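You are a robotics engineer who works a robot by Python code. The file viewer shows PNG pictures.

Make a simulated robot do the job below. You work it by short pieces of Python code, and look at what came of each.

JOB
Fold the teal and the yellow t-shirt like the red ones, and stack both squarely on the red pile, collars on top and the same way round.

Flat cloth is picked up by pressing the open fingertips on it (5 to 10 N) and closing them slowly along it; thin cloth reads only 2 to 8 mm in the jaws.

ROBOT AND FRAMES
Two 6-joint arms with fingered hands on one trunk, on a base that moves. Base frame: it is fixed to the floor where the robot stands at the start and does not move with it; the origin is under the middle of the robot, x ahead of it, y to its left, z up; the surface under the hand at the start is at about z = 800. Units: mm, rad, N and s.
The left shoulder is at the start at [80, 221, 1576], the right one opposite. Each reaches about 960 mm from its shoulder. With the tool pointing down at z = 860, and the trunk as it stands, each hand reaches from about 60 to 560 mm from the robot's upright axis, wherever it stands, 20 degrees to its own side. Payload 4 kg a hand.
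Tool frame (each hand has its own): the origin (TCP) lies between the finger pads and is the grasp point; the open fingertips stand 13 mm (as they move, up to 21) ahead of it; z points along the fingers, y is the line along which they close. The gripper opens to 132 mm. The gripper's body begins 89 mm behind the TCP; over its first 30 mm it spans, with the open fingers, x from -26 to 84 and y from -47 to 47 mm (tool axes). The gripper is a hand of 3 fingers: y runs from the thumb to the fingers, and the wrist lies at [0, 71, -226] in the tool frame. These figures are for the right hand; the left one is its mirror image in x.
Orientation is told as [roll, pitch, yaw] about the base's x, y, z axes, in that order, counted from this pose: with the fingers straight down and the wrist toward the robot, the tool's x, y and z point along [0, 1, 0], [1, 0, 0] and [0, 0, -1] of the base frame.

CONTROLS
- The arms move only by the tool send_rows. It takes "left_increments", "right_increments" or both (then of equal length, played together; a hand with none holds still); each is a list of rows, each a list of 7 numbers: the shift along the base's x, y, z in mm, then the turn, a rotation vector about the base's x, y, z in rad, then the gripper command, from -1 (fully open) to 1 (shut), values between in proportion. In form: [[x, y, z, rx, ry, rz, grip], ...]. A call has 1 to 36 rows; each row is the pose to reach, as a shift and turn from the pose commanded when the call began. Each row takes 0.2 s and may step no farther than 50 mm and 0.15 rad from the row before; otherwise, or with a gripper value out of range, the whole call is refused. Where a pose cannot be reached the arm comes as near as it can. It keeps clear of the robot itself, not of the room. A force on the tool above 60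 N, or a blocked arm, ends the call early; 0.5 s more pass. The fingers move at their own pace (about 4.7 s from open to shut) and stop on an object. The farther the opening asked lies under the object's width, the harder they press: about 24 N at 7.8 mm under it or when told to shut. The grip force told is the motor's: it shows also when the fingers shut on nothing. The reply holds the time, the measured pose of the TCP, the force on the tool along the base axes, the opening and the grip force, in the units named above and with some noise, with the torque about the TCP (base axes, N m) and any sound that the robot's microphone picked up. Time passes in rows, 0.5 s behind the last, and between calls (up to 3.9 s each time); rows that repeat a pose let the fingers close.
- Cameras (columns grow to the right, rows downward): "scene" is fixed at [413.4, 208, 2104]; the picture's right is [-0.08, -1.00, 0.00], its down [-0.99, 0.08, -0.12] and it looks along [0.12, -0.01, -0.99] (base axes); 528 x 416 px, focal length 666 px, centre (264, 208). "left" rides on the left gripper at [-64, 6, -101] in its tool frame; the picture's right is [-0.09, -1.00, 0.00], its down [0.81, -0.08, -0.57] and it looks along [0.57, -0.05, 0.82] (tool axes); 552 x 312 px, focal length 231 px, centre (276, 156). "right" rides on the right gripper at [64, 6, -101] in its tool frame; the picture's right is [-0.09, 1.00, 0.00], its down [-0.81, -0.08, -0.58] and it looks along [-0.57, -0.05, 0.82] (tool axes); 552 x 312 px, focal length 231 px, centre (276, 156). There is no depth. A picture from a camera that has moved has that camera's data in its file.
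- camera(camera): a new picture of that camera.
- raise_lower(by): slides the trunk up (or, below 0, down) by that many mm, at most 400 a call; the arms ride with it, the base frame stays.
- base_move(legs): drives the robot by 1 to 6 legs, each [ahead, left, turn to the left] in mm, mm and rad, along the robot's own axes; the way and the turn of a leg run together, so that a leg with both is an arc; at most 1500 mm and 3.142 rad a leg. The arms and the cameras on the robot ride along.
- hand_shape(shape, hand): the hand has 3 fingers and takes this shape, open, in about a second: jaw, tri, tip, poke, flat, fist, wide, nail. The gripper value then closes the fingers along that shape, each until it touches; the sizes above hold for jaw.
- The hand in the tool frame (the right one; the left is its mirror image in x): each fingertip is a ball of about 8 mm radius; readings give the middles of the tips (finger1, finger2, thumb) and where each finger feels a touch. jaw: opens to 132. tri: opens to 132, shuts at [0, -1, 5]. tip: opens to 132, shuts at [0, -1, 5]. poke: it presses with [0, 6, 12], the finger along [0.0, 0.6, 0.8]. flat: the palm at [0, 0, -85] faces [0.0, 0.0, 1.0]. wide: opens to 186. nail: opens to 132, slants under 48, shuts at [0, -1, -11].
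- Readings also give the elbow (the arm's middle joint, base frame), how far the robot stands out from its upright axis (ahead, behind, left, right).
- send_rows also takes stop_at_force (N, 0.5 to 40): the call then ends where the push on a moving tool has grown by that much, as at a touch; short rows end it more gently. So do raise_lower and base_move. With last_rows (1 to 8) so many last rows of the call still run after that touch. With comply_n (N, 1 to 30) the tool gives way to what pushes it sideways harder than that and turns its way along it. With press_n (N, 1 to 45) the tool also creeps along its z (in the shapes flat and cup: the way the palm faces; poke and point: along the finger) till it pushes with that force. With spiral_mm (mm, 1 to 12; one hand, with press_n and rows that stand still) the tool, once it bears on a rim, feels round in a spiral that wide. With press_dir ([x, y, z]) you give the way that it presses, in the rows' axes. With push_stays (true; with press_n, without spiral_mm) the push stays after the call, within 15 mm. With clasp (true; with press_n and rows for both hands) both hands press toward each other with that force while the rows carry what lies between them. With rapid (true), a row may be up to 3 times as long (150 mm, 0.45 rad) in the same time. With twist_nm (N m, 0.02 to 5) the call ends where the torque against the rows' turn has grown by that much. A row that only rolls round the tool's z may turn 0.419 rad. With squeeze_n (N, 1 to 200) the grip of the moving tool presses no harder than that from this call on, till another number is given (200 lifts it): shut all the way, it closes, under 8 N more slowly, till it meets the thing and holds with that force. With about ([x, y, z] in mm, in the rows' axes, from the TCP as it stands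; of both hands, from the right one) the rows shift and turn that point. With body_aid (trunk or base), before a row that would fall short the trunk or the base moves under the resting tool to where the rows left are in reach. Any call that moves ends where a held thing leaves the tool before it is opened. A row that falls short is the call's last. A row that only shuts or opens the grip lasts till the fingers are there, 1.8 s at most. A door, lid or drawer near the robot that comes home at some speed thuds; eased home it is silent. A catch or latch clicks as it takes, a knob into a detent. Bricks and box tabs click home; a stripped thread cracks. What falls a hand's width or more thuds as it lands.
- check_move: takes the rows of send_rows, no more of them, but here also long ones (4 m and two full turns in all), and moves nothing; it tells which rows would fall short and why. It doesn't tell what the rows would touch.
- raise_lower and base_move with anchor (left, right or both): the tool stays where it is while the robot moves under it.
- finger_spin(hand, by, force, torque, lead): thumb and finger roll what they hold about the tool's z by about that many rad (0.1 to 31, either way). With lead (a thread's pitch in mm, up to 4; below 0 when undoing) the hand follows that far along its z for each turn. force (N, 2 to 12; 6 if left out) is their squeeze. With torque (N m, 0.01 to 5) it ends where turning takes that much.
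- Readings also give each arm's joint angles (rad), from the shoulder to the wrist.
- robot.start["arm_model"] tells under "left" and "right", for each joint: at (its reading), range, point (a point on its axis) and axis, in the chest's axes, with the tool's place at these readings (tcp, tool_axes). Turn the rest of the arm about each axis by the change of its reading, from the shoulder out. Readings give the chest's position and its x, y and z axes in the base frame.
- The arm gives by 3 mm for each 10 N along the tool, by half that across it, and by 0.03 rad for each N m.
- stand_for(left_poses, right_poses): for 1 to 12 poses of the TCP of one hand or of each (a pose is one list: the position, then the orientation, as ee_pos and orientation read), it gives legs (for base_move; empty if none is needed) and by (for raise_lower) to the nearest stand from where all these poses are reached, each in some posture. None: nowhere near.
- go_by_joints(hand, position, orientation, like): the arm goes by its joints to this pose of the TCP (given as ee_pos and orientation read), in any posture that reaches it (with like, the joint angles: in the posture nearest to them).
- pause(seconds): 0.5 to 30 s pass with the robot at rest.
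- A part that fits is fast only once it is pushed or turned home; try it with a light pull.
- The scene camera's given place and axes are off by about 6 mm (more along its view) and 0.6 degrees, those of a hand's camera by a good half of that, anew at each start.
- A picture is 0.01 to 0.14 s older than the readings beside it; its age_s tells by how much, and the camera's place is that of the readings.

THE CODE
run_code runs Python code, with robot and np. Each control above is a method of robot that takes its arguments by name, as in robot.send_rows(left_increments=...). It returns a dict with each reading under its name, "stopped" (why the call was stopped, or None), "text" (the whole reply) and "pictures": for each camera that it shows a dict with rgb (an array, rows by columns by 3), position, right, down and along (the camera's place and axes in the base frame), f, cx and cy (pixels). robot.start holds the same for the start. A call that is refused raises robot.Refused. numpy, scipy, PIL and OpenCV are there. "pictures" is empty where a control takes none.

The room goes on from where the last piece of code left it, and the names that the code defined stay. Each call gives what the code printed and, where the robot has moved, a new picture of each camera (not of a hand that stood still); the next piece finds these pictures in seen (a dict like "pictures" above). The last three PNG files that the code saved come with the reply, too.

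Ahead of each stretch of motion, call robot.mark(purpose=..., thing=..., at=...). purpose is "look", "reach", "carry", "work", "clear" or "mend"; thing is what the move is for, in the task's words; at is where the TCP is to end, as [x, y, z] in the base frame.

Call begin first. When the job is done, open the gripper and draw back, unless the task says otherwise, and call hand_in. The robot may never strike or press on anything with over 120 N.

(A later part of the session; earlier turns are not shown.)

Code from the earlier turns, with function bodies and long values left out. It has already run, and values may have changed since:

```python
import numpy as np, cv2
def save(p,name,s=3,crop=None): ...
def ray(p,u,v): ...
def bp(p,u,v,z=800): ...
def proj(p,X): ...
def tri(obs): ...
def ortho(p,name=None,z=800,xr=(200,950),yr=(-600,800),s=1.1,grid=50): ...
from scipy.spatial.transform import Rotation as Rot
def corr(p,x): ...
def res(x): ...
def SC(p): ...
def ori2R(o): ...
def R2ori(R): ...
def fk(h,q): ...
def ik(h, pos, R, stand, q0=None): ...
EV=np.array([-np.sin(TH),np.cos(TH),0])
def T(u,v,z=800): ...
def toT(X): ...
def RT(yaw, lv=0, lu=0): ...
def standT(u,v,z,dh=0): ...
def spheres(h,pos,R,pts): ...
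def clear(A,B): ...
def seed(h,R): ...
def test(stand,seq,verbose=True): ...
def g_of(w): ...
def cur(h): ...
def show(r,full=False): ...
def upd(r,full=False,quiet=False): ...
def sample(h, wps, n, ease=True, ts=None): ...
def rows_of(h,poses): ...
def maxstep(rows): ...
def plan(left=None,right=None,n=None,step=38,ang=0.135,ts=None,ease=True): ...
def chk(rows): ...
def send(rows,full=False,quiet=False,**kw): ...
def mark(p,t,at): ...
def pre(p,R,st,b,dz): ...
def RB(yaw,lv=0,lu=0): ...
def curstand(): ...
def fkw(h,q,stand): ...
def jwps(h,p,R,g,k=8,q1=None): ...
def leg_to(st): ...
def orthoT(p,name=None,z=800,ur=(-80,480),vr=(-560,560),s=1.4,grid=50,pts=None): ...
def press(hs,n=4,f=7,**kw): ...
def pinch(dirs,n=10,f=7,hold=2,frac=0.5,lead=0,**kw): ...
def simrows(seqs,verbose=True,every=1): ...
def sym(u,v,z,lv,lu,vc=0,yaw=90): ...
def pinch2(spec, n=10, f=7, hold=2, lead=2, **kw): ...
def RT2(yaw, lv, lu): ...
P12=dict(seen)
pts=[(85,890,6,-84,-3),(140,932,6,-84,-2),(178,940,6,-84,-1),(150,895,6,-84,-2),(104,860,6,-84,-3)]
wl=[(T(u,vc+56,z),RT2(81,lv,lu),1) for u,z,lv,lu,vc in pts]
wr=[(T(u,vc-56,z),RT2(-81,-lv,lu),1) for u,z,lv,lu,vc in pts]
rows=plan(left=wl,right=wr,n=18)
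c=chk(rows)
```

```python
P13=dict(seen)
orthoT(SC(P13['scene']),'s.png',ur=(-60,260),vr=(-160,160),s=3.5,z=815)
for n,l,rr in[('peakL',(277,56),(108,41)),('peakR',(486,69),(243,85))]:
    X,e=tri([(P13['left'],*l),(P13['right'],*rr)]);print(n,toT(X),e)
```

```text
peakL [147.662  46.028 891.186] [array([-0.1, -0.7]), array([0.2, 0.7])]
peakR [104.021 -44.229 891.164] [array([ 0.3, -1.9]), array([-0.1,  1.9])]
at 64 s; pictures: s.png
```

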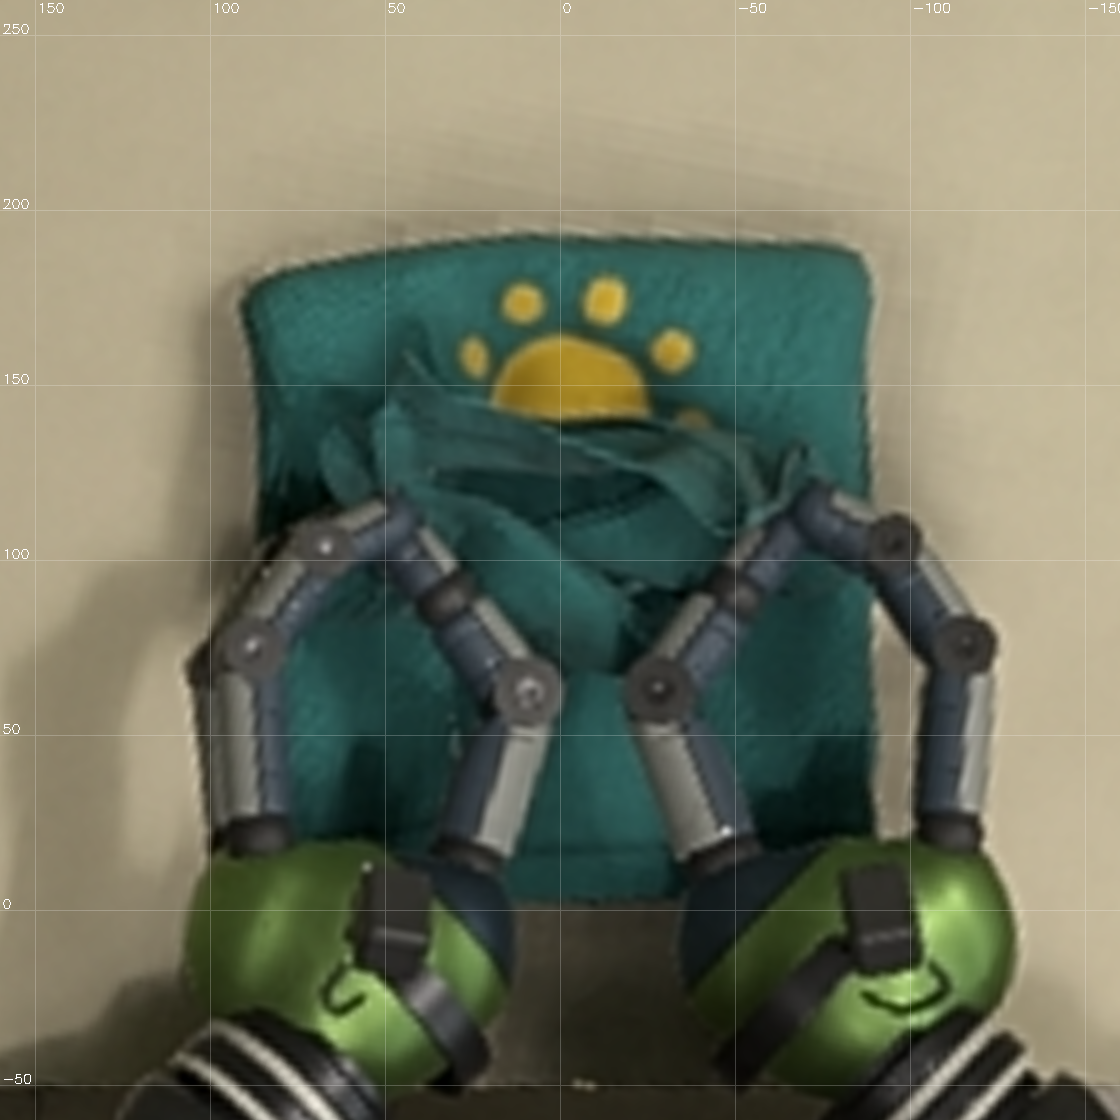

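```python
mark('work','teal t-shirt, fold in half',T(76,53,855))
rows=plan(left=[(T(78,54,855),RT2(81,6,-86),1)],right=[(T(68,-60,855),RT2(-81,-6,-86),1)],n=5)
c=chk(rows)
if 'short' not in c['text']: r=send(rows)
def cam(n): return robot.camera(camera=n)['pictures'][n]
p=cam('scene');orthoT(SC(p),'s.png',ur=(-60,260),vr=(-160,160),s=3.5,z=815);None
```

```text
rows [5, 5] check: every row is in reach
left fingertips at the last pose, as now bent (base frame): [[507.0, 106.0, 867.0], [508.0, 114.0, 844.0], [504.0, 102.0, 855.0]]
right fingertips at the last pose, as now bent (base frame): [[511.0, -12.0, 868.0], [511.0, -17.0, 844.0], [506.0, -4.0, 854.0]]
t 65.9 stopped None base [69.9, 10.6, 0.105] chest z 1379.8
  left T [ 78.4  54.  855.1] ori [-1.501, -0.148, 1.56] F [4.3, -0.5, -1.2] w 7.2 gf 24.0 q [-0.48 -0.49  1.72  2.08 -0.36 -0.66]
  right T [ 67.9 -60.4 855.4] ori [1.492, -0.152, -1.346] F [0.3, 2.4, -4.1] w 8.1 gf 24.4 q [-0.43 -0.53  1.75  2.   -0.42 -0.59]
   left joints allow a turn about the tool's z of : [0.175, -0.524]
   right joints allow a turn about the tool's z of : [0.698, -0.175]
at 66 s; pictures: scene, right, left, s.png
```

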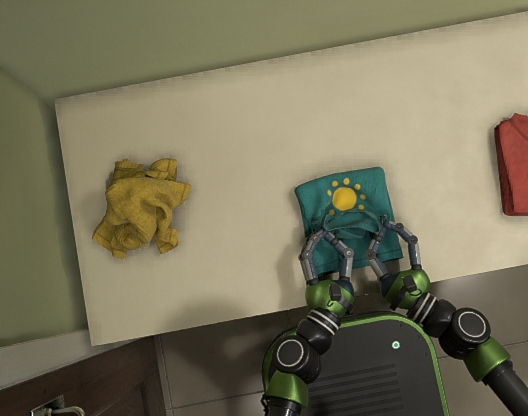

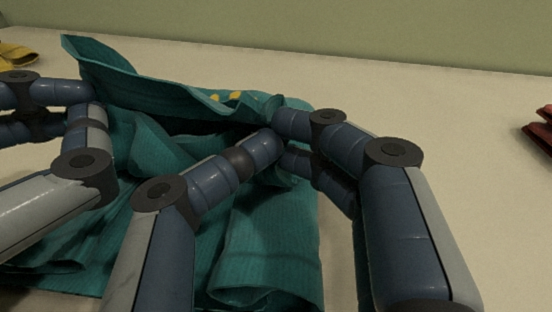

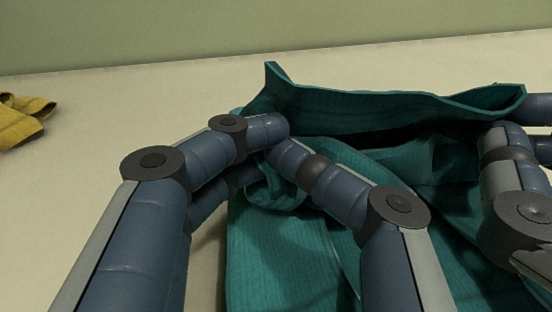

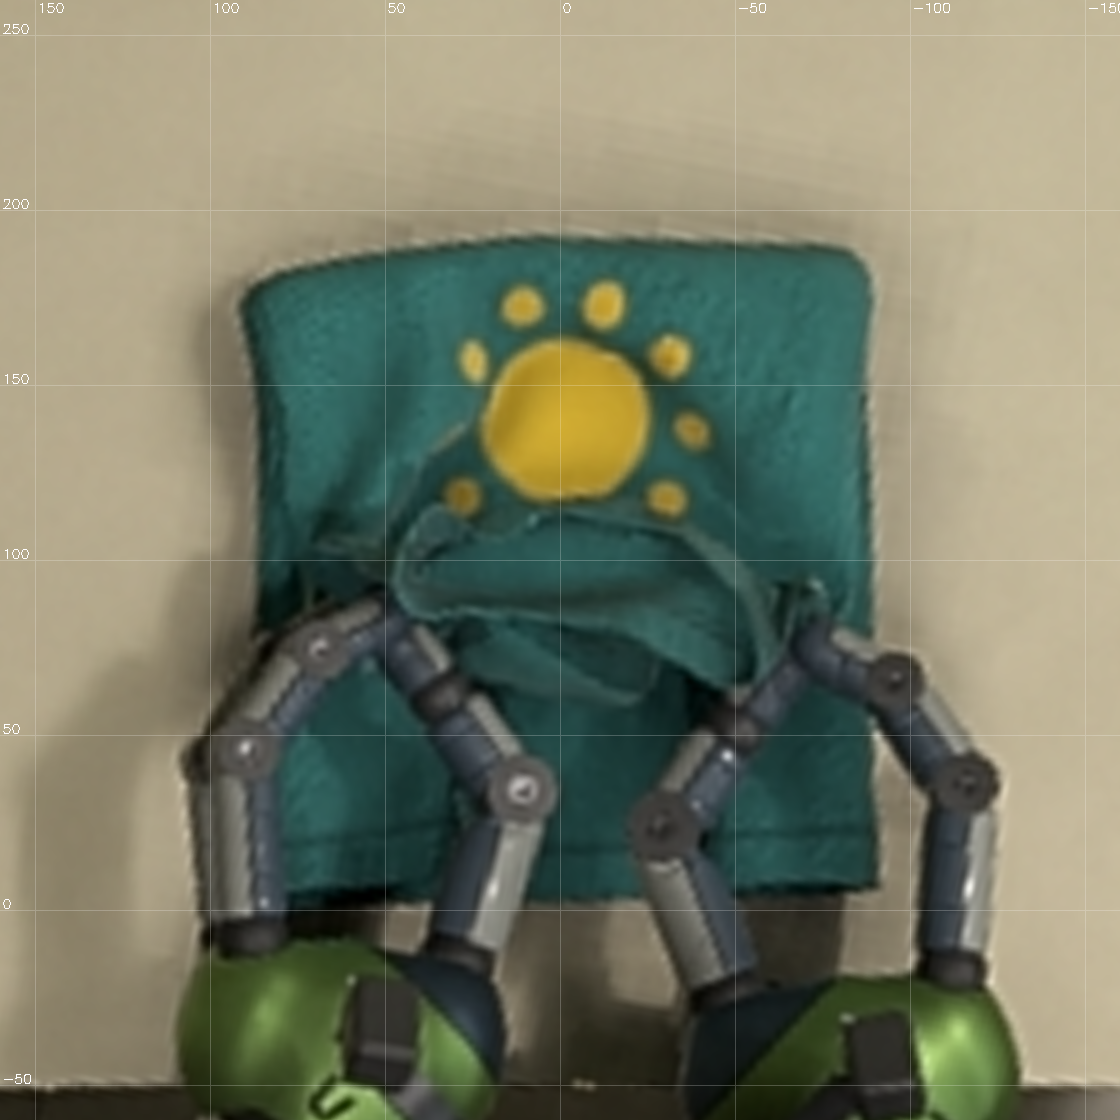

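```python
mark('work','teal t-shirt, fold in half',T(50,55,850))
rows=plan(left=[(T(52,56,850),RT2(81,6,-87),1)],right=[(T(40,-61,850),RT2(-81,-6,-87),1)],n=5)
c=chk(rows)
if 'short' not in c['text']: r=send(rows)
p=cam('scene');orthoT(SC(p),'s.png',ur=(-60,260),vr=(-160,160),s=3.5,z=815);None
```

```text
rows [5, 5] check: every row is in reach
left fingertips at the last pose, as now bent (base frame): [[480.0, 105.0, 862.0], [481.0, 114.0, 839.0], [478.0, 101.0, 849.0]]
right fingertips at the last pose, as now bent (base frame): [[483.0, -16.0, 862.0], [484.0, -20.0, 839.0], [478.0, -8.0, 849.0]]
t 67.6 stopped None base [69.9, 10.6, 0.105] chest z 1379.8
  left T [ 51.9  55.4 850. ] ori [-1.517, -0.147, 1.562] F [4.7, -0.2, -1.2] w 7.2 gf 24.1 q [-0.56 -0.54  1.71  2.37 -0.35 -0.95]
  right T [ 39.7 -61.1 849.9] ori [1.52, -0.152, -1.351] F [-0.1, 3.1, -3.6] w 8.1 gf 24.1 q [-0.52 -0.57  1.73  2.31 -0.39 -0.91]
   left joints allow a turn about the tool's z of : [0.175, -0.524]
   right joints allow a turn about the tool's z of : [0.524, -0.175]
at 68 s; pictures: scene, right, left, s.png
```

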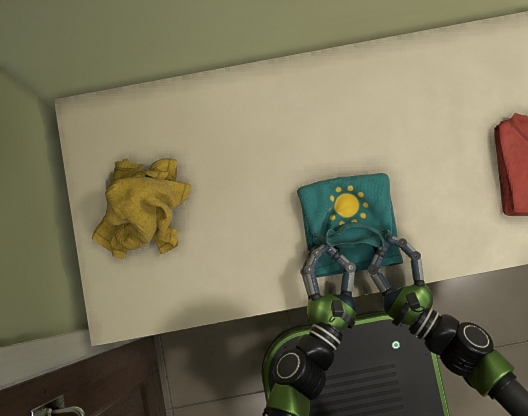

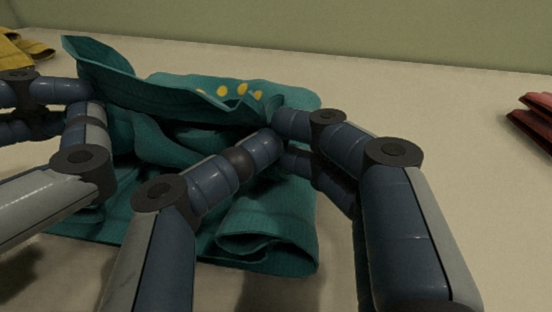

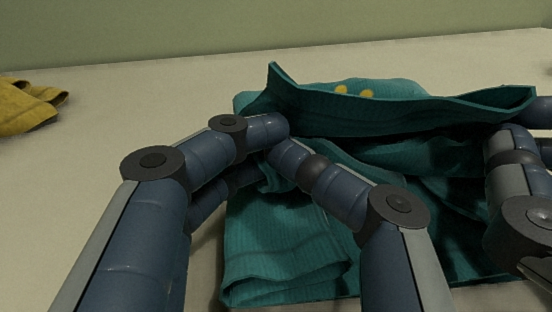

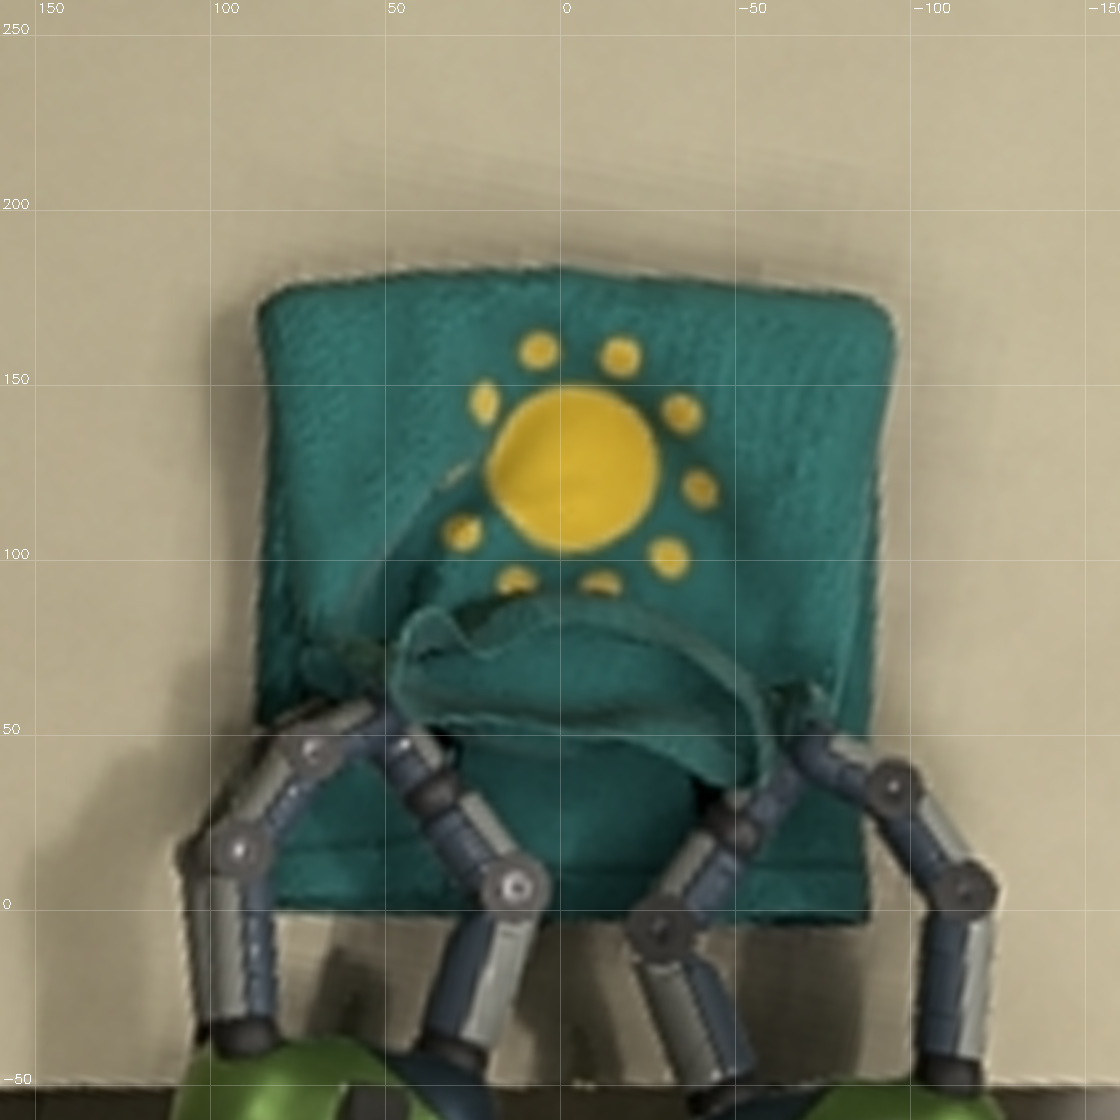

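```python
mark('clear','teal t-shirt',T(-40,80,862))
wl=[(T(50,61,849),RT2(81,6,-87),g_of(22)),(T(30,66,848),RT2(81,6,-86),g_of(32)),(T(-35,80,862),RT2(83,6,-72),g_of(36))]
wr=[(T(38,-66,849),RT2(-81,-6,-87),g_of(22)),(T(20,-71,848),RT2(-81,-6,-86),g_of(32)),(T(-35,-85,862),RT2(-83,-6,-72),g_of(36))]
simrows([{'left':a,'right':b_} for a,b_ in zip(wl,wr)])
rows=plan(left=wl,right=wr,n=12,ts=np.array([4,7,12.]),ease=False)
c=chk(rows)
if 'short' not in c['text']: r=send(rows)
p=cam('scene');orthoT(SC(p),'s.png',ur=(-60,260),vr=(-160,160),s=3.5,z=815);None
```

```text
0  l e=0 q=[-0.55 -0.55  1.71  2.37 -0.36 -0.94] wall=382 wr=[-166.  154.  871.] r e=0 q=[-0.5  -0.59  1.73  2.31 -0.4  -0.9 ] wall=394 wr=[-178. -159.  871.] clr 60
1  l e=0 q=[-0.6  -0.6   1.74  2.49 -0.33 -1.05] wall=402 wr=[-186.  159.  874.] r e=0 q=[-0.54 -0.63  1.76  2.4  -0.38 -0.97] wall=412 wr=[-196. -164.  874.] clr 70
2  l e=2 q=[-0.84 -0.79  2.02  2.86 -0.06 -1.15] wall=467 wr=[-237.  175.  938.] r e=0 q=[-0.72 -0.82  2.02  2.09 -0.14 -0.42] wall=467 wr=[-239. -178.  937.] clr 98
rows [12, 12] check: every row is in reach
left fingertips at the last pose, as now bent (base frame): [[395.0, 121.0, 873.0], [389.0, 128.0, 850.0], [389.0, 116.0, 862.0]]
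right fingertips at the last pose, as now bent (base frame): [[414.0, -48.0, 873.0], [409.0, -52.0, 850.0], [406.0, -39.0, 861.0]]
t 71.1 stopped None base [69.9, 10.7, 0.105] chest z 1379.8
  left T [-35.7  80.5 862.4] ori [-1.258, -0.084, 1.532] F [3.7, -0.9, -1.0] w 35.4 gf 0.1 q [-0.82 -0.79  2.02  2.69 -0.06 -0.99]
  right T [-35.2 -85.1 862.4] ori [1.265, -0.08, -1.333] F [0.5, 3.2, -3.6] w 34.2 gf 0.1 q [-0.7  -0.81  2.01  2.09 -0.15 -0.43]
   left joints allow a turn about the tool's z of : [0.0, 0.0]
   right joints allow a turn about the tool's z of : [0.0, 0.0]
at 71 s; pictures: scene, right, left, s.png
```

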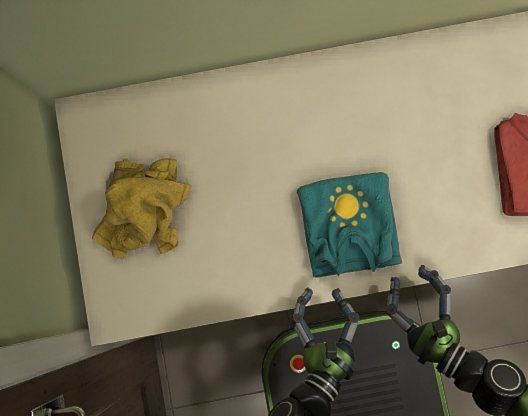

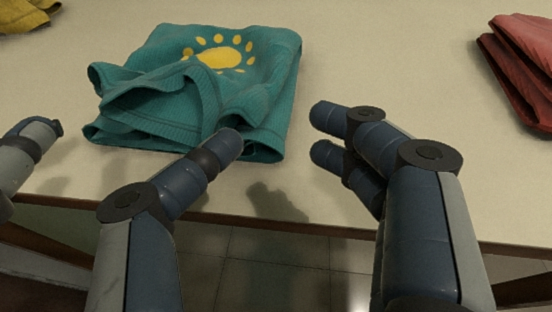

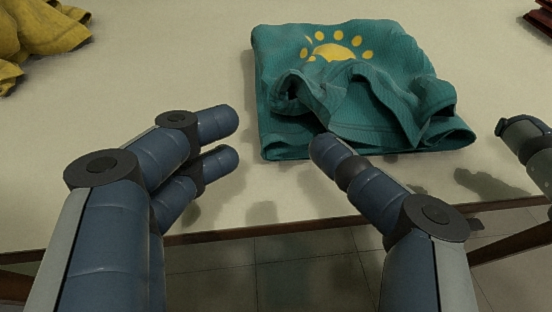

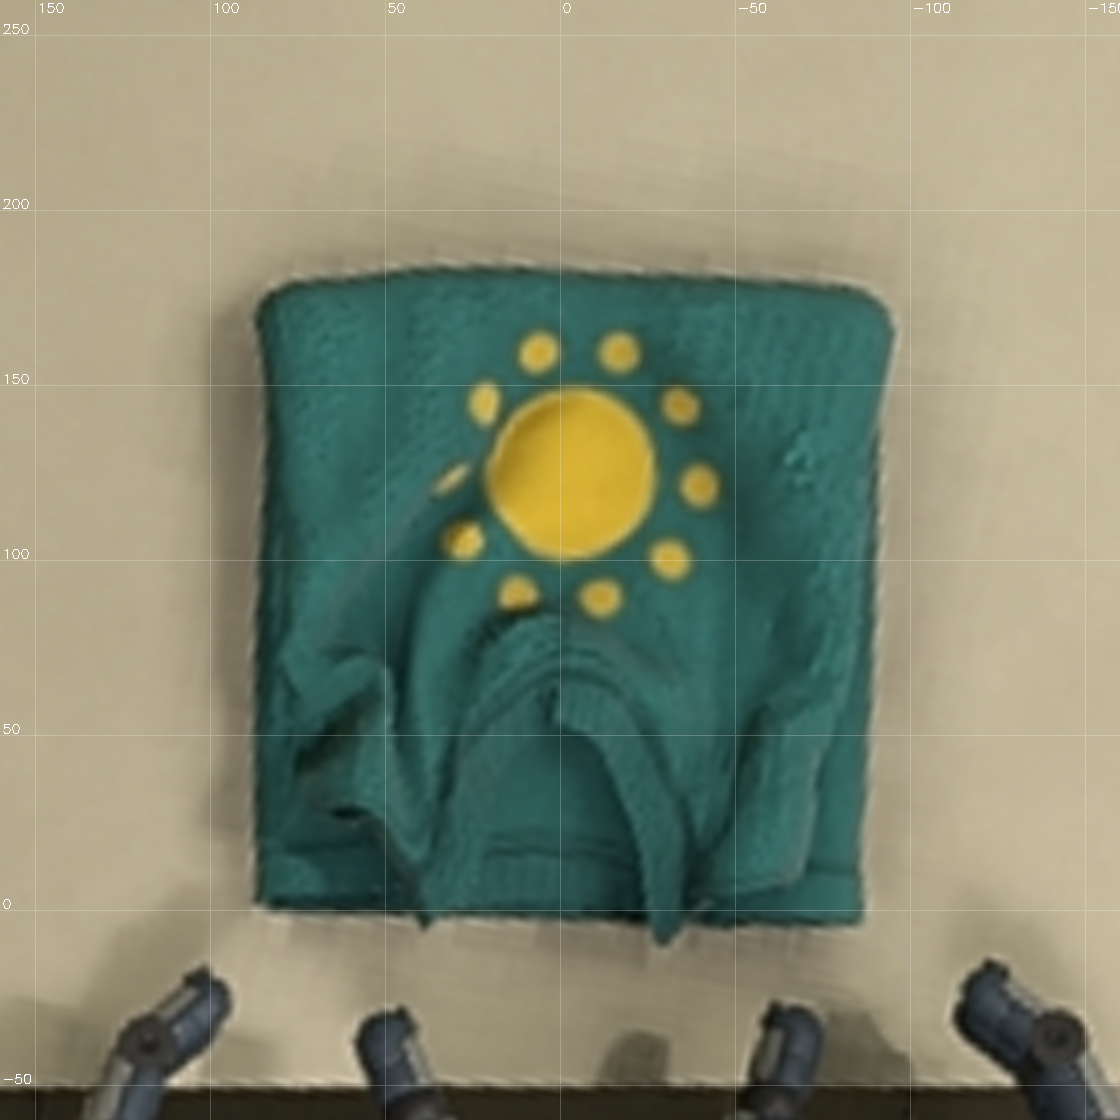

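```python
P14=dict(seen)
save(P14['left'],'l.png',6,(235,5,495,175));save(P14['right'],'r.png',6,(65,10,325,180))
```

```text
at 71 s; pictures: l.png, r.png
```

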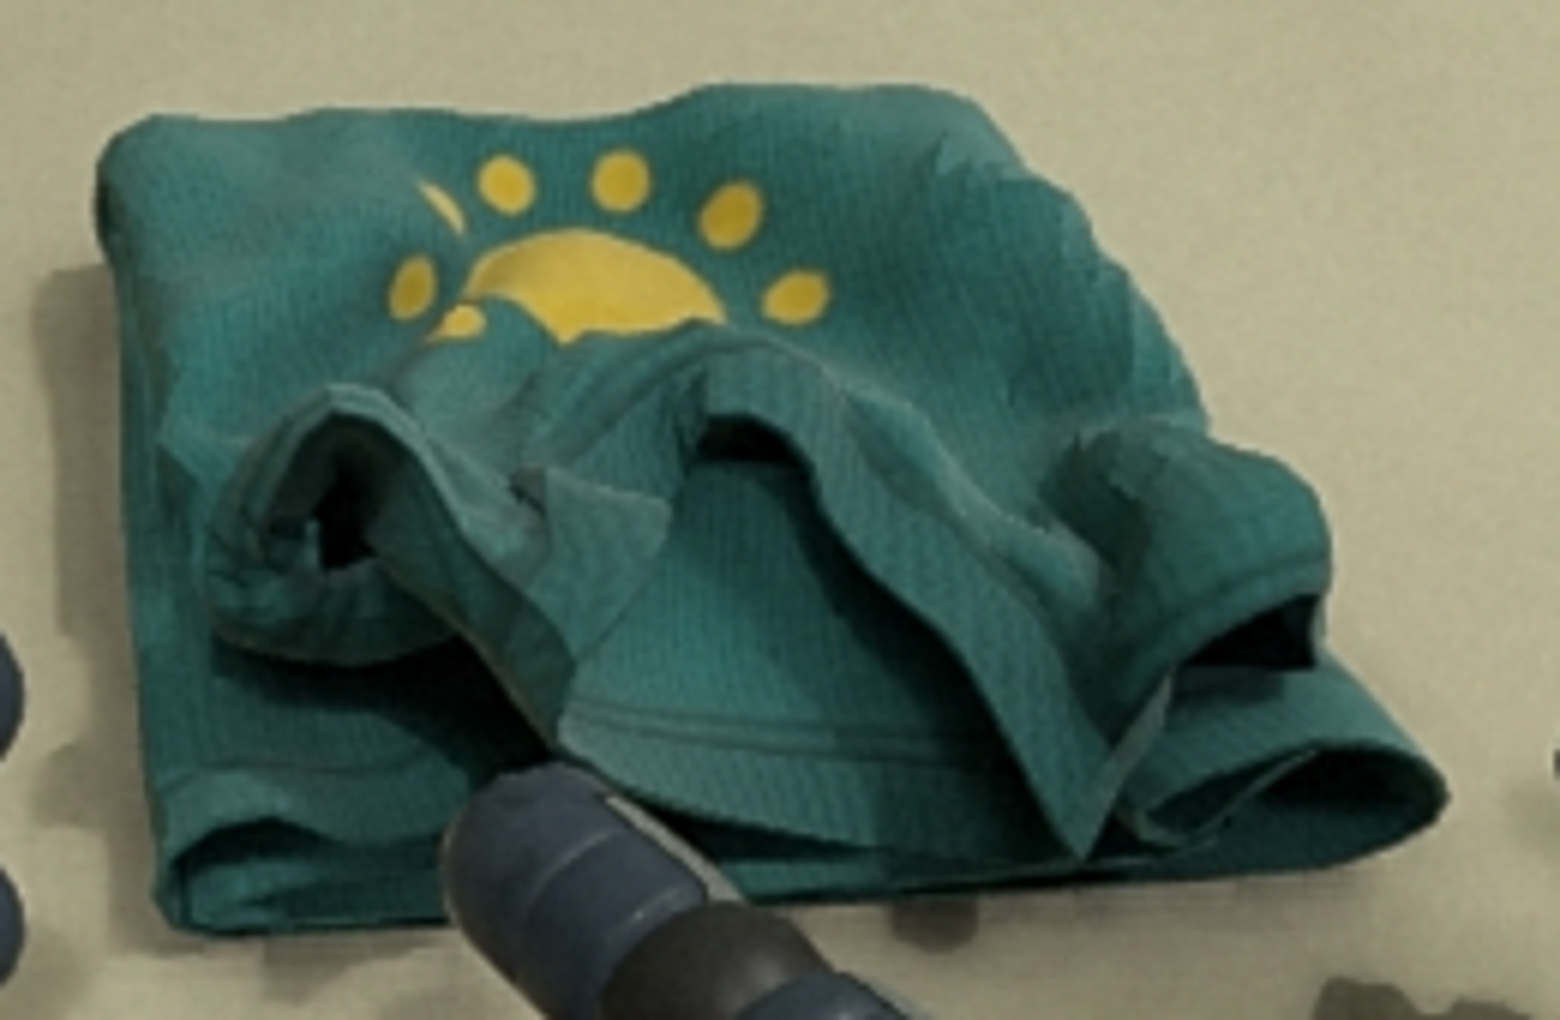

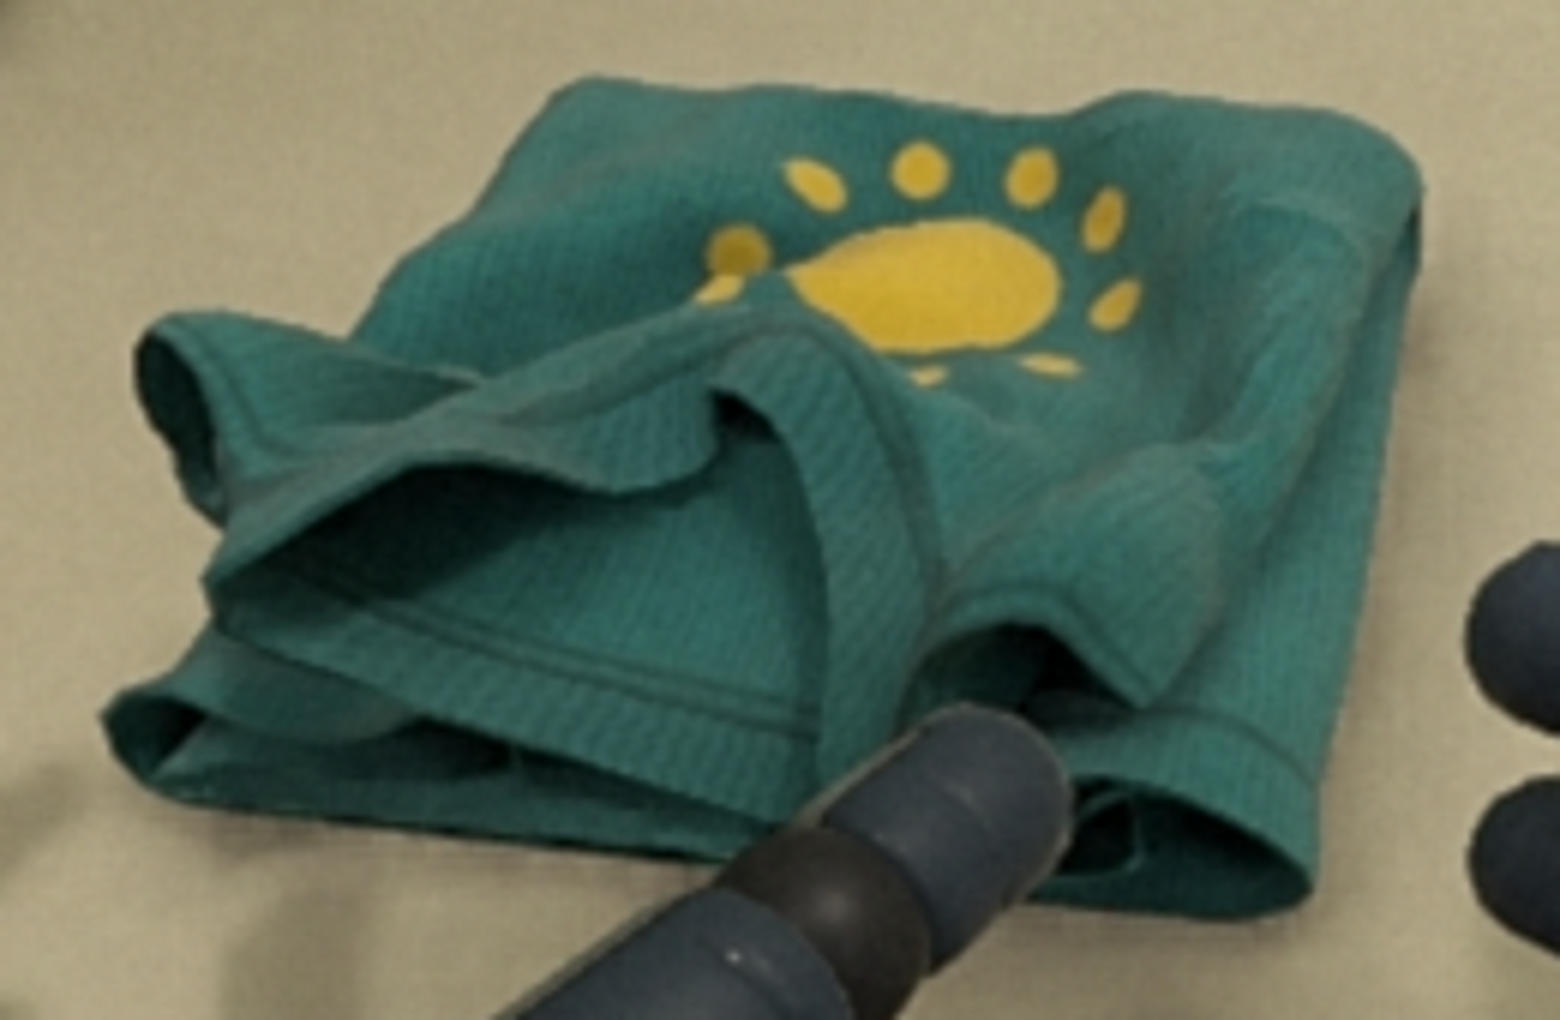

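```python
mark('reach','teal t-shirt, rumpled shoulders',T(62,29,880))
wl=[(T(-25,75,890),RT2(85,8,-62),g_of(28)),(T(20,55,900),RT2(88,20,-35),g_of(14)),(T(62,30,882),RT2(90,30,-6),g_of(4))]
wr=[(T(-25,-78,890),RT2(-85,-8,-62),g_of(28)),(T(20,-56,900),RT2(-88,-20,-35),g_of(14)),(T(62,-30,882),RT2(-90,-30,-6),g_of(4))]
seq=[{'left':a,'right':b_} for a,b_ in zip(sample('left',wl,16),sample('right',wr,16))]
simrows(seq)
rows=plan(left=wl,right=wr,n=16)
c=chk(rows)
```

```text
0  l e=0 q=[-0.83 -0.8   2.03  2.6  -0.04 -0.88] wall=467 wr=[-237.  175.  943.] r e=0 q=[-0.71 -0.82  2.03  1.99 -0.15 -0.31] wall=466 wr=[-238. -178.  941.] clr 99
1  l e=5 q=[-0.86 -0.8   2.08  2.86  0.03 -1.1 ] wall=464 wr=[-235.  170.  958.] r e=0 q=[-0.64 -0.83  2.09  1.51 -0.21  0.19] wall=464 wr=[-231. -178.  958.] clr 97
2  l e=13 q=[-0.89 -0.8   2.15  2.86  0.13 -1.03] wall=460 wr=[-231.  162.  981.] r e=0 q=[-0.54 -0.83  2.17  1.19 -0.37  0.55] wall=460 wr=[-220. -179.  983.] clr 95
3  l e=25 q=[-0.91 -0.79  2.19  2.86  0.22 -0.96] wall=453 wr=[-225.  152.  996.] r e=0 q=[-0.41 -0.81  2.22  1.08 -0.57  0.71] wall=454 wr=[-202. -181. 1004.] clr 91
4  l e=39 q=[-0.92 -0.76  2.22  2.86  0.28 -0.89] wall=446 wr=[-220.  143. 1006.] r e=0 q=[-0.3  -0.76  2.26  1.05 -0.76  0.81] wall=446 wr=[-181. -185. 1019.] clr 89
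5  l e=54 q=[-0.93 -0.74  2.23  2.86  0.33 -0.83] wall=437 wr=[-215.  134. 1013.] r e=0 q=[-0.21 -0.7   2.27  1.03 -0.94  0.91] wall=437 wr=[-158. -189. 1032.] clr 87
6  l e=69 q=[-0.93 -0.71  2.24  2.86  0.36 -0.76] wall=428 wr=[-209.  126. 1019.] r e=0 q=[-0.15 -0.64  2.28  1.03 -1.08  1.02] wall=428 wr=[-133. -193. 1042.] clr 84
7  l e=85 q=[-0.93 -0.68  2.24  2.86  0.39 -0.7 ] wall=419 wr=[-203.  118. 1023.] r e=0 q=[-0.11 -0.56  2.26  1.04 -1.21  1.12] wall=419 wr=[-108. -197. 1050.] clr 80
8  l e=100 q=[-0.93 -0.66  2.24  2.86  0.41 -0.64] wall=410 wr=[-197.  111. 1025.] r e=0 q=[-0.08 -0.49  2.24  1.06 -1.32  1.22] wall=411 wr=[ -82. -200. 1056.] clr 74
9  l e=112 q=[-0.92 -0.63  2.23  2.86  0.42 -0.57] wall=391 wr=[-191.  104. 1027.] r e=0 q=[-0.07 -0.42  2.21  1.08 -1.39  1.33] wall=392 wr=[ -59. -201. 1059.] clr 65
10  l e=125 q=[-0.91 -0.6   2.21  2.86  0.42 -0.5 ] wall=373 wr=[-184.   98. 1026.] r e=0 q=[-0.06 -0.35  2.16  1.1  -1.45  1.43] wall=373 wr=[ -35. -202. 1060.] clr 56
11  l e=137 q=[-0.9  -0.58  2.2   2.86  0.41 -0.43] wall=355 wr=[-177.   92. 1024.] r e=0 q=[-0.05 -0.28  2.1   1.13 -1.5   1.52] wall=355 wr=[ -11. -203. 1058.] clr 47
12  l e=149 q=[-0.88 -0.55  2.17  2.86  0.4  -0.35] wall=337 wr=[-170.   88. 1020.] r e=0 q=[-0.04 -0.22  2.04  1.17 -1.54  1.6 ] wall=337 wr=[  12. -203. 1053.] clr 38
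13  l e=158 q=[-0.87 -0.54  2.15  2.86  0.37 -0.28] wall=324 wr=[-164.   85. 1015.] r e=0 q=[-0.04 -0.17  1.98  1.19 -1.56  1.65] wall=324 wr=[  31. -204. 1047.] clr 30
14  l e=164 q=[-0.86 -0.53  2.13  2.86  0.36 -0.24] wall=316 wr=[-161.   83. 1012.] r e=0 q=[-0.04 -0.15  1.94  1.21 -1.57  1.68] wall=316 wr=[  42. -204. 1043.] clr 26
15  l e=166 q=[-0.86 -0.52  2.13  2.86  0.35 -0.23] wall=314 wr=[-159.   83. 1011.] r e=0 q=[-0.04 -0.14  1.93  1.22 -1.58  1.69] wall=314 wr=[  45. -204. 1041.] clr 24
rows [16, 16] check: left hand would fall short: row 2, 3, 4 (row 2: the arm can't take that pose from this posture; short by 8.0 mm and 0.035 rad; another posture of the arm reaches the last pose; with body_aid the robot looks for a place from which the rows are in reach)
left fingertips at the last pose, as now bent (base frame): [[504.0, 101.0, 866.0], [480.0, 99.0, 864.0], [494.0, 55.0, 892.0]]
right fingertips at the last pose, as now bent (base frame): [[514.0, 3.0, 864.0], [490.0, 0.0, 862.0], [495.0, 46.0, 891.0]]
at 71 s; pictures: scene
```

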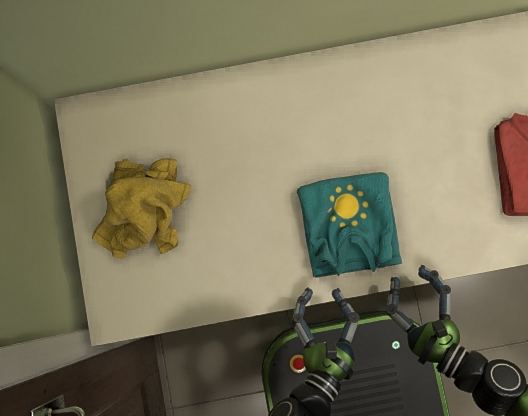

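```python
qs=[0,-0.14,0,1.93,1.22,-1.58,1.69]
wl=jwps('left',T(62,30,884),RT2(90,30,-6),g_of(4),k=8,q1=qs);wr=jwps('right',T(62,-30,884),RT2(-90,-30,-6),g_of(4),k=8,q1=qs)
print(np.hstack([toT([w[0] for w in wl]),toT([w[0] for w in wr])]).round())
seq=[{'left':a,'right':b_} for a,b_ in zip(wl,wr)]
simrows(seq)
rows=plan(left=wl,right=wr,n=16,ts=np.arange(1,9.))
print([maxstep(v) for v in rows.values()])
c=chk(rows)
```

```text
[[ -3.  47. 897. -11. -44. 879.]
 [ 22.  12. 929.  10.  -8. 894.]
 [ 39. -21. 953.  27.  21. 905.]
 [ 49. -47. 963.  40.  40. 910.]
 [ 55. -61. 956.  49.  46. 907.]
 [ 59. -54. 935.  56.  37. 900.]
 [ 62. -24. 907.  61.  11. 890.]
 [ 62.  30. 884.  62. -30. 884.]]
0  l e=0 q=[-0.75 -0.71  2.    2.58 -0.24 -0.72] wall=435 wr=[-208.  157.  941.] r e=0 q=[-0.63 -0.73  2.    2.02 -0.32 -0.19] wall=443 wr=[-207. -161.  939.] clr 40
1  l e=0 q=[-0.64 -0.63  1.99  2.34 -0.43 -0.34] wall=410 wr=[-174.  144.  948.] r e=0 q=[-0.54 -0.65  1.99  1.89 -0.5   0.09] wall=422 wr=[-172. -150.  946.] clr -9
2  l e=0 q=[-0.54 -0.55  1.98  2.14 -0.62  0.01] wall=393 wr=[-137.  137.  957.] r e=0 q=[-0.45 -0.56  1.98  1.77 -0.69  0.36] wall=405 wr=[-135. -144.  955.] clr -38
3  l e=0 q=[-0.45 -0.47  1.97  1.95 -0.8   0.36] wall=383 wr=[-99. 137. 969.] r e=0 q=[-0.37 -0.48  1.97  1.66 -0.86  0.63] wall=392 wr=[ -97. -144.  967.] clr -42
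4  l e=0 q=[-0.35 -0.38  1.96  1.77 -0.99  0.69] wall=377 wr=[-60. 144. 984.] r e=0 q=[-0.29 -0.39  1.96  1.55 -1.04  0.9 ] wall=383 wr=[ -59. -150.  982.] clr -54
5  l e=0 q=[-0.26 -0.3   1.95  1.58 -1.18  1.03] wall=367 wr=[ -23.  158. 1001.] r e=0 q=[-0.2  -0.31  1.95  1.44 -1.22  1.17] wall=362 wr=[ -22. -163. 1000.] clr -54
6  l e=0 q=[-0.16 -0.22  1.94  1.4  -1.37  1.37] wall=338 wr=[  13.  178. 1021.] r e=0 q=[-0.12 -0.22  1.94  1.33 -1.4   1.43] wall=336 wr=[  13. -181. 1020.] clr -43
7  l e=0 q=[-0.07 -0.14  1.93  1.21 -1.55  1.71] wall=314 wr=[  45.  204. 1043.] r e=0 q=[-0.04 -0.14  1.93  1.22 -1.58  1.7 ] wall=314 wr=[  45. -204. 1043.] clr 24
[(np.float64(34.36222149896043), np.float64(0.18448458246708754)), (np.float64(29.01680696546742), np.float64(0.14115396628200963))]
rows [16, 16] check: every row is in reach
left fingertips at the last pose, as now bent (base frame): [[504.0, 101.0, 868.0], [480.0, 99.0, 866.0], [494.0, 55.0, 894.0]]
right fingertips at the last pose, as now bent (base frame): [[514.0, 3.0, 866.0], [490.0, 0.0, 864.0], [495.0, 46.0, 893.0]]
at 71 s; pictures: scene
```

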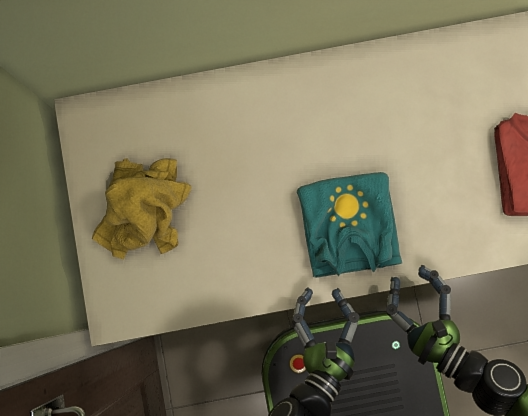

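```python
wl=[(T(-30,72,874),RT2(85,20,-72),g_of(28)),(T(5,52,895),RT2(88,28,-48),g_of(14)),(T(62,30,884),RT2(90,30,-6),g_of(4))]
wr=[(T(-30,-75,874),RT2(-85,-20,-72),g_of(28)),(T(5,-53,895),RT2(-88,-28,-48),g_of(14)),(T(62,-30,884),RT2(-90,-30,-6),g_of(4))]
seq=[{'left':a,'right':b_} for a,b_ in zip(sample('left',wl,17),sample('right',wr,17))]
simrows(seq)
rows=plan(left=wl,right=wr,n=17)
print([maxstep(v) for v in rows.values()])
c=chk(rows)
```

```text
0  l e=0 q=[-0.81 -0.8   2.02  2.45 -0.08 -0.74] wall=468 wr=[-237.  178.  938.] r e=0 q=[-0.67 -0.82  2.02  2.03 -0.19 -0.37] wall=467 wr=[-238. -181.  936.] clr 101
1  l e=0 q=[-0.66 -0.8   2.02  1.86 -0.25 -0.2 ] wall=467 wr=[-232.  186.  938.] r e=0 q=[-0.5  -0.82  2.02  1.77 -0.39 -0.17] wall=467 wr=[-233. -189.  937.] clr 105
2  l e=0 q=[-0.4  -0.8   2.02  1.66 -0.57 -0.08] wall=465 wr=[-222.  200.  939.] r e=0 q=[-0.23 -0.81  2.02  1.61 -0.72 -0.09] wall=465 wr=[-223. -202.  938.] clr 109
3  l e=0 q=[-0.13 -0.77  2.01  1.55 -0.92 -0.04] wall=462 wr=[-206.  215.  939.] r e=0 q=[ 0.03 -0.77  2.01  1.51 -1.07 -0.05] wall=462 wr=[-207. -218.  938.] clr 111
4  l e=0 q=[-0.09 -0.75  2.07  1.45 -1.    0.17] wall=456 wr=[-190.  217.  958.] r e=0 q=[ 0.03 -0.76  2.07  1.43 -1.12  0.14] wall=457 wr=[-191. -219.  957.] clr 101
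5  l e=0 q=[-0.07 -0.72  2.11  1.38 -1.09  0.37] wall=448 wr=[-170.  218.  977.] r e=0 q=[ 0.03 -0.72  2.11  1.37 -1.18  0.34] wall=449 wr=[-171. -219.  976.] clr 91
6  l e=0 q=[-0.05 -0.66  2.14  1.32 -1.17  0.55] wall=439 wr=[-147.  219.  993.] r e=0 q=[ 0.03 -0.67  2.14  1.32 -1.24  0.52] wall=439 wr=[-148. -220.  993.] clr 81
7  l e=0 q=[-0.04 -0.6   2.15  1.29 -1.25  0.71] wall=429 wr=[-123.  220. 1005.] r e=0 q=[ 0.03 -0.61  2.15  1.3  -1.31  0.69] wall=430 wr=[-124. -221. 1005.] clr 71
8  l e=0 q=[-0.04 -0.55  2.16  1.26 -1.3   0.88] wall=421 wr=[-102.  218. 1016.] r e=0 q=[ 0.02 -0.55  2.16  1.27 -1.35  0.86] wall=421 wr=[-103. -219. 1016.] clr 64
9  l e=0 q=[-0.05 -0.49  2.15  1.23 -1.34  1.04] wall=413 wr=[ -81.  215. 1026.] r e=0 q=[-0.   -0.49  2.15  1.24 -1.38  1.02] wall=413 wr=[ -81. -216. 1026.] clr 56
10  l e=0 q=[-0.06 -0.42  2.14  1.21 -1.38  1.19] wall=396 wr=[ -58.  212. 1035.] r e=0 q=[-0.02 -0.43  2.14  1.22 -1.42  1.18] wall=396 wr=[ -59. -213. 1034.] clr 49
11  l e=0 q=[-0.06 -0.36  2.11  1.2  -1.43  1.33] wall=376 wr=[ -35.  210. 1041.] r e=0 q=[-0.02 -0.36  2.11  1.21 -1.46  1.32] wall=377 wr=[ -36. -210. 1041.] clr 42
12  l e=0 q=[-0.06 -0.29  2.07  1.2  -1.47  1.46] wall=357 wr=[ -11.  208. 1045.] r e=0 q=[-0.03 -0.29  2.07  1.2  -1.5   1.45] wall=357 wr=[ -12. -208. 1045.] clr 36
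13  l e=0 q=[-0.07 -0.22  2.02  1.2  -1.51  1.57] wall=338 wr=[  13.  206. 1046.] r e=0 q=[-0.03 -0.23  2.02  1.21 -1.54  1.56] wall=338 wr=[  12. -206. 1046.] clr 30
14  l e=0 q=[-0.07 -0.17  1.97  1.2  -1.53  1.65] wall=324 wr=[  31.  205. 1045.] r e=0 q=[-0.04 -0.18  1.97  1.21 -1.56  1.64] wall=324 wr=[  31. -205. 1045.] clr 27
15  l e=0 q=[-0.07 -0.15  1.94  1.21 -1.55  1.69] wall=316 wr=[  42.  204. 1044.] r e=0 q=[-0.04 -0.15  1.94  1.21 -1.57  1.68] wall=316 wr=[  42. -204. 1044.] clr 25
16  l e=0 q=[-0.07 -0.14  1.93  1.21 -1.55  1.71] wall=314 wr=[  45.  204. 1043.] r e=0 q=[-0.04 -0.14  1.93  1.22 -1.58  1.7 ] wall=314 wr=[  45. -204. 1043.] clr 24
[(np.float64(11.893841675211817), np.float64(0.10708823298806862)), (np.float64(12.269439895928189), np.float64(0.10760913927692228))]
rows [17, 17] check: every row is in reach
left fingertips at the last pose, as now bent (base frame): [[504.0, 101.0, 868.0], [480.0, 99.0, 866.0], [494.0, 55.0, 894.0]]
right fingertips at the last pose, as now bent (base frame): [[514.0, 3.0, 866.0], [490.0, 0.0, 864.0], [495.0, 46.0, 893.0]]
at 71 s; pictures: scene
```

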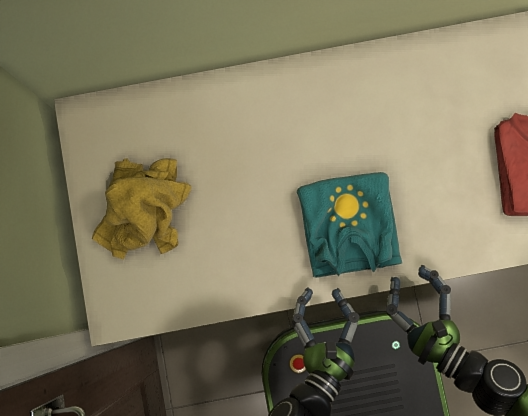

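```python
r=send(rows)
mark('work','teal t-shirt, smooth the shoulders',T(38,66,836))
wl=[(T(58,28,845),RT2(90,30,-6),g_of(4)),(T(54,34,836),RT2(90,30,-3),g_of(4)),(T(38,64,836),RT2(90,30,-3),g_of(4))]
wr=[(T(58,-28,845),RT2(-90,-30,-6),g_of(4)),(T(53,-34,836),RT2(-90,-30,-3),g_of(4)),(T(38,-64,836),RT2(-90,-30,-3),g_of(4))]
rows=plan(left=wl,right=wr,n=10)
c=chk(rows)
if 'short' not in c['text']: r=send(rows,stop_at_force=15)
p=cam('scene');orthoT(SC(p),'s.png',ur=(-60,260),vr=(-160,160),s=3.5,z=815);None
```

```text
t 75.2 stopped None base [69.9, 10.6, 0.105] chest z 1379.7
  left T [ 63.5  30.  884.1] ori [-0.122, 0.52, 1.616] F [1.7, -1.1, -0.3] w 4.2 gf 0.0 q [-0.06 -0.13  1.93  1.21 -1.56  1.71]
  right T [ 63.1 -30.2 883.3] ori [0.117, 0.518, -1.401] F [-0.8, 0.1, -0.5] w 3.3 gf 0.0 q [-0.04 -0.12  1.92  1.22 -1.58  1.7 ]
   left joints allow a turn about the tool's z of : [0.698, -1.047]
   right joints allow a turn about the tool's z of : [1.222, -0.698]
rows [10, 10] check: every row is in reach
left fingertips at the last pose, as now bent (base frame): [[475.0, 118.0, 828.0], [451.0, 116.0, 826.0], [465.0, 100.0, 838.0]]
right fingertips at the last pose, as now bent (base frame): [[490.0, -20.0, 827.0], [466.0, -23.0, 826.0], [476.0, -4.0, 838.0]]
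t 79.6 stopped None base [69.9, 10.7, 0.105] chest z 1379.7
  left T [ 37.7  63.7 835.8] ori [-0.059, 0.524, 1.646] F [1.9, -1.2, -0.1] w 3.9 gf 0.0 q [ 0.04 -0.18  1.84  1.23 -1.62  1.59]
  right T [ 38.  -63.7 836.1] ori [0.061, 0.522, -1.438] F [-0.6, 1.2, -1.1] w 3.9 gf 0.1 q [ 0.06 -0.18  1.84  1.23 -1.64  1.58]
   left joints allow a turn about the tool's z of : [0.524, -1.222]
   right joints allow a turn about the tool's z of : [1.222, -0.524]
at 80 s; pictures: scene, right, left, s.png
```

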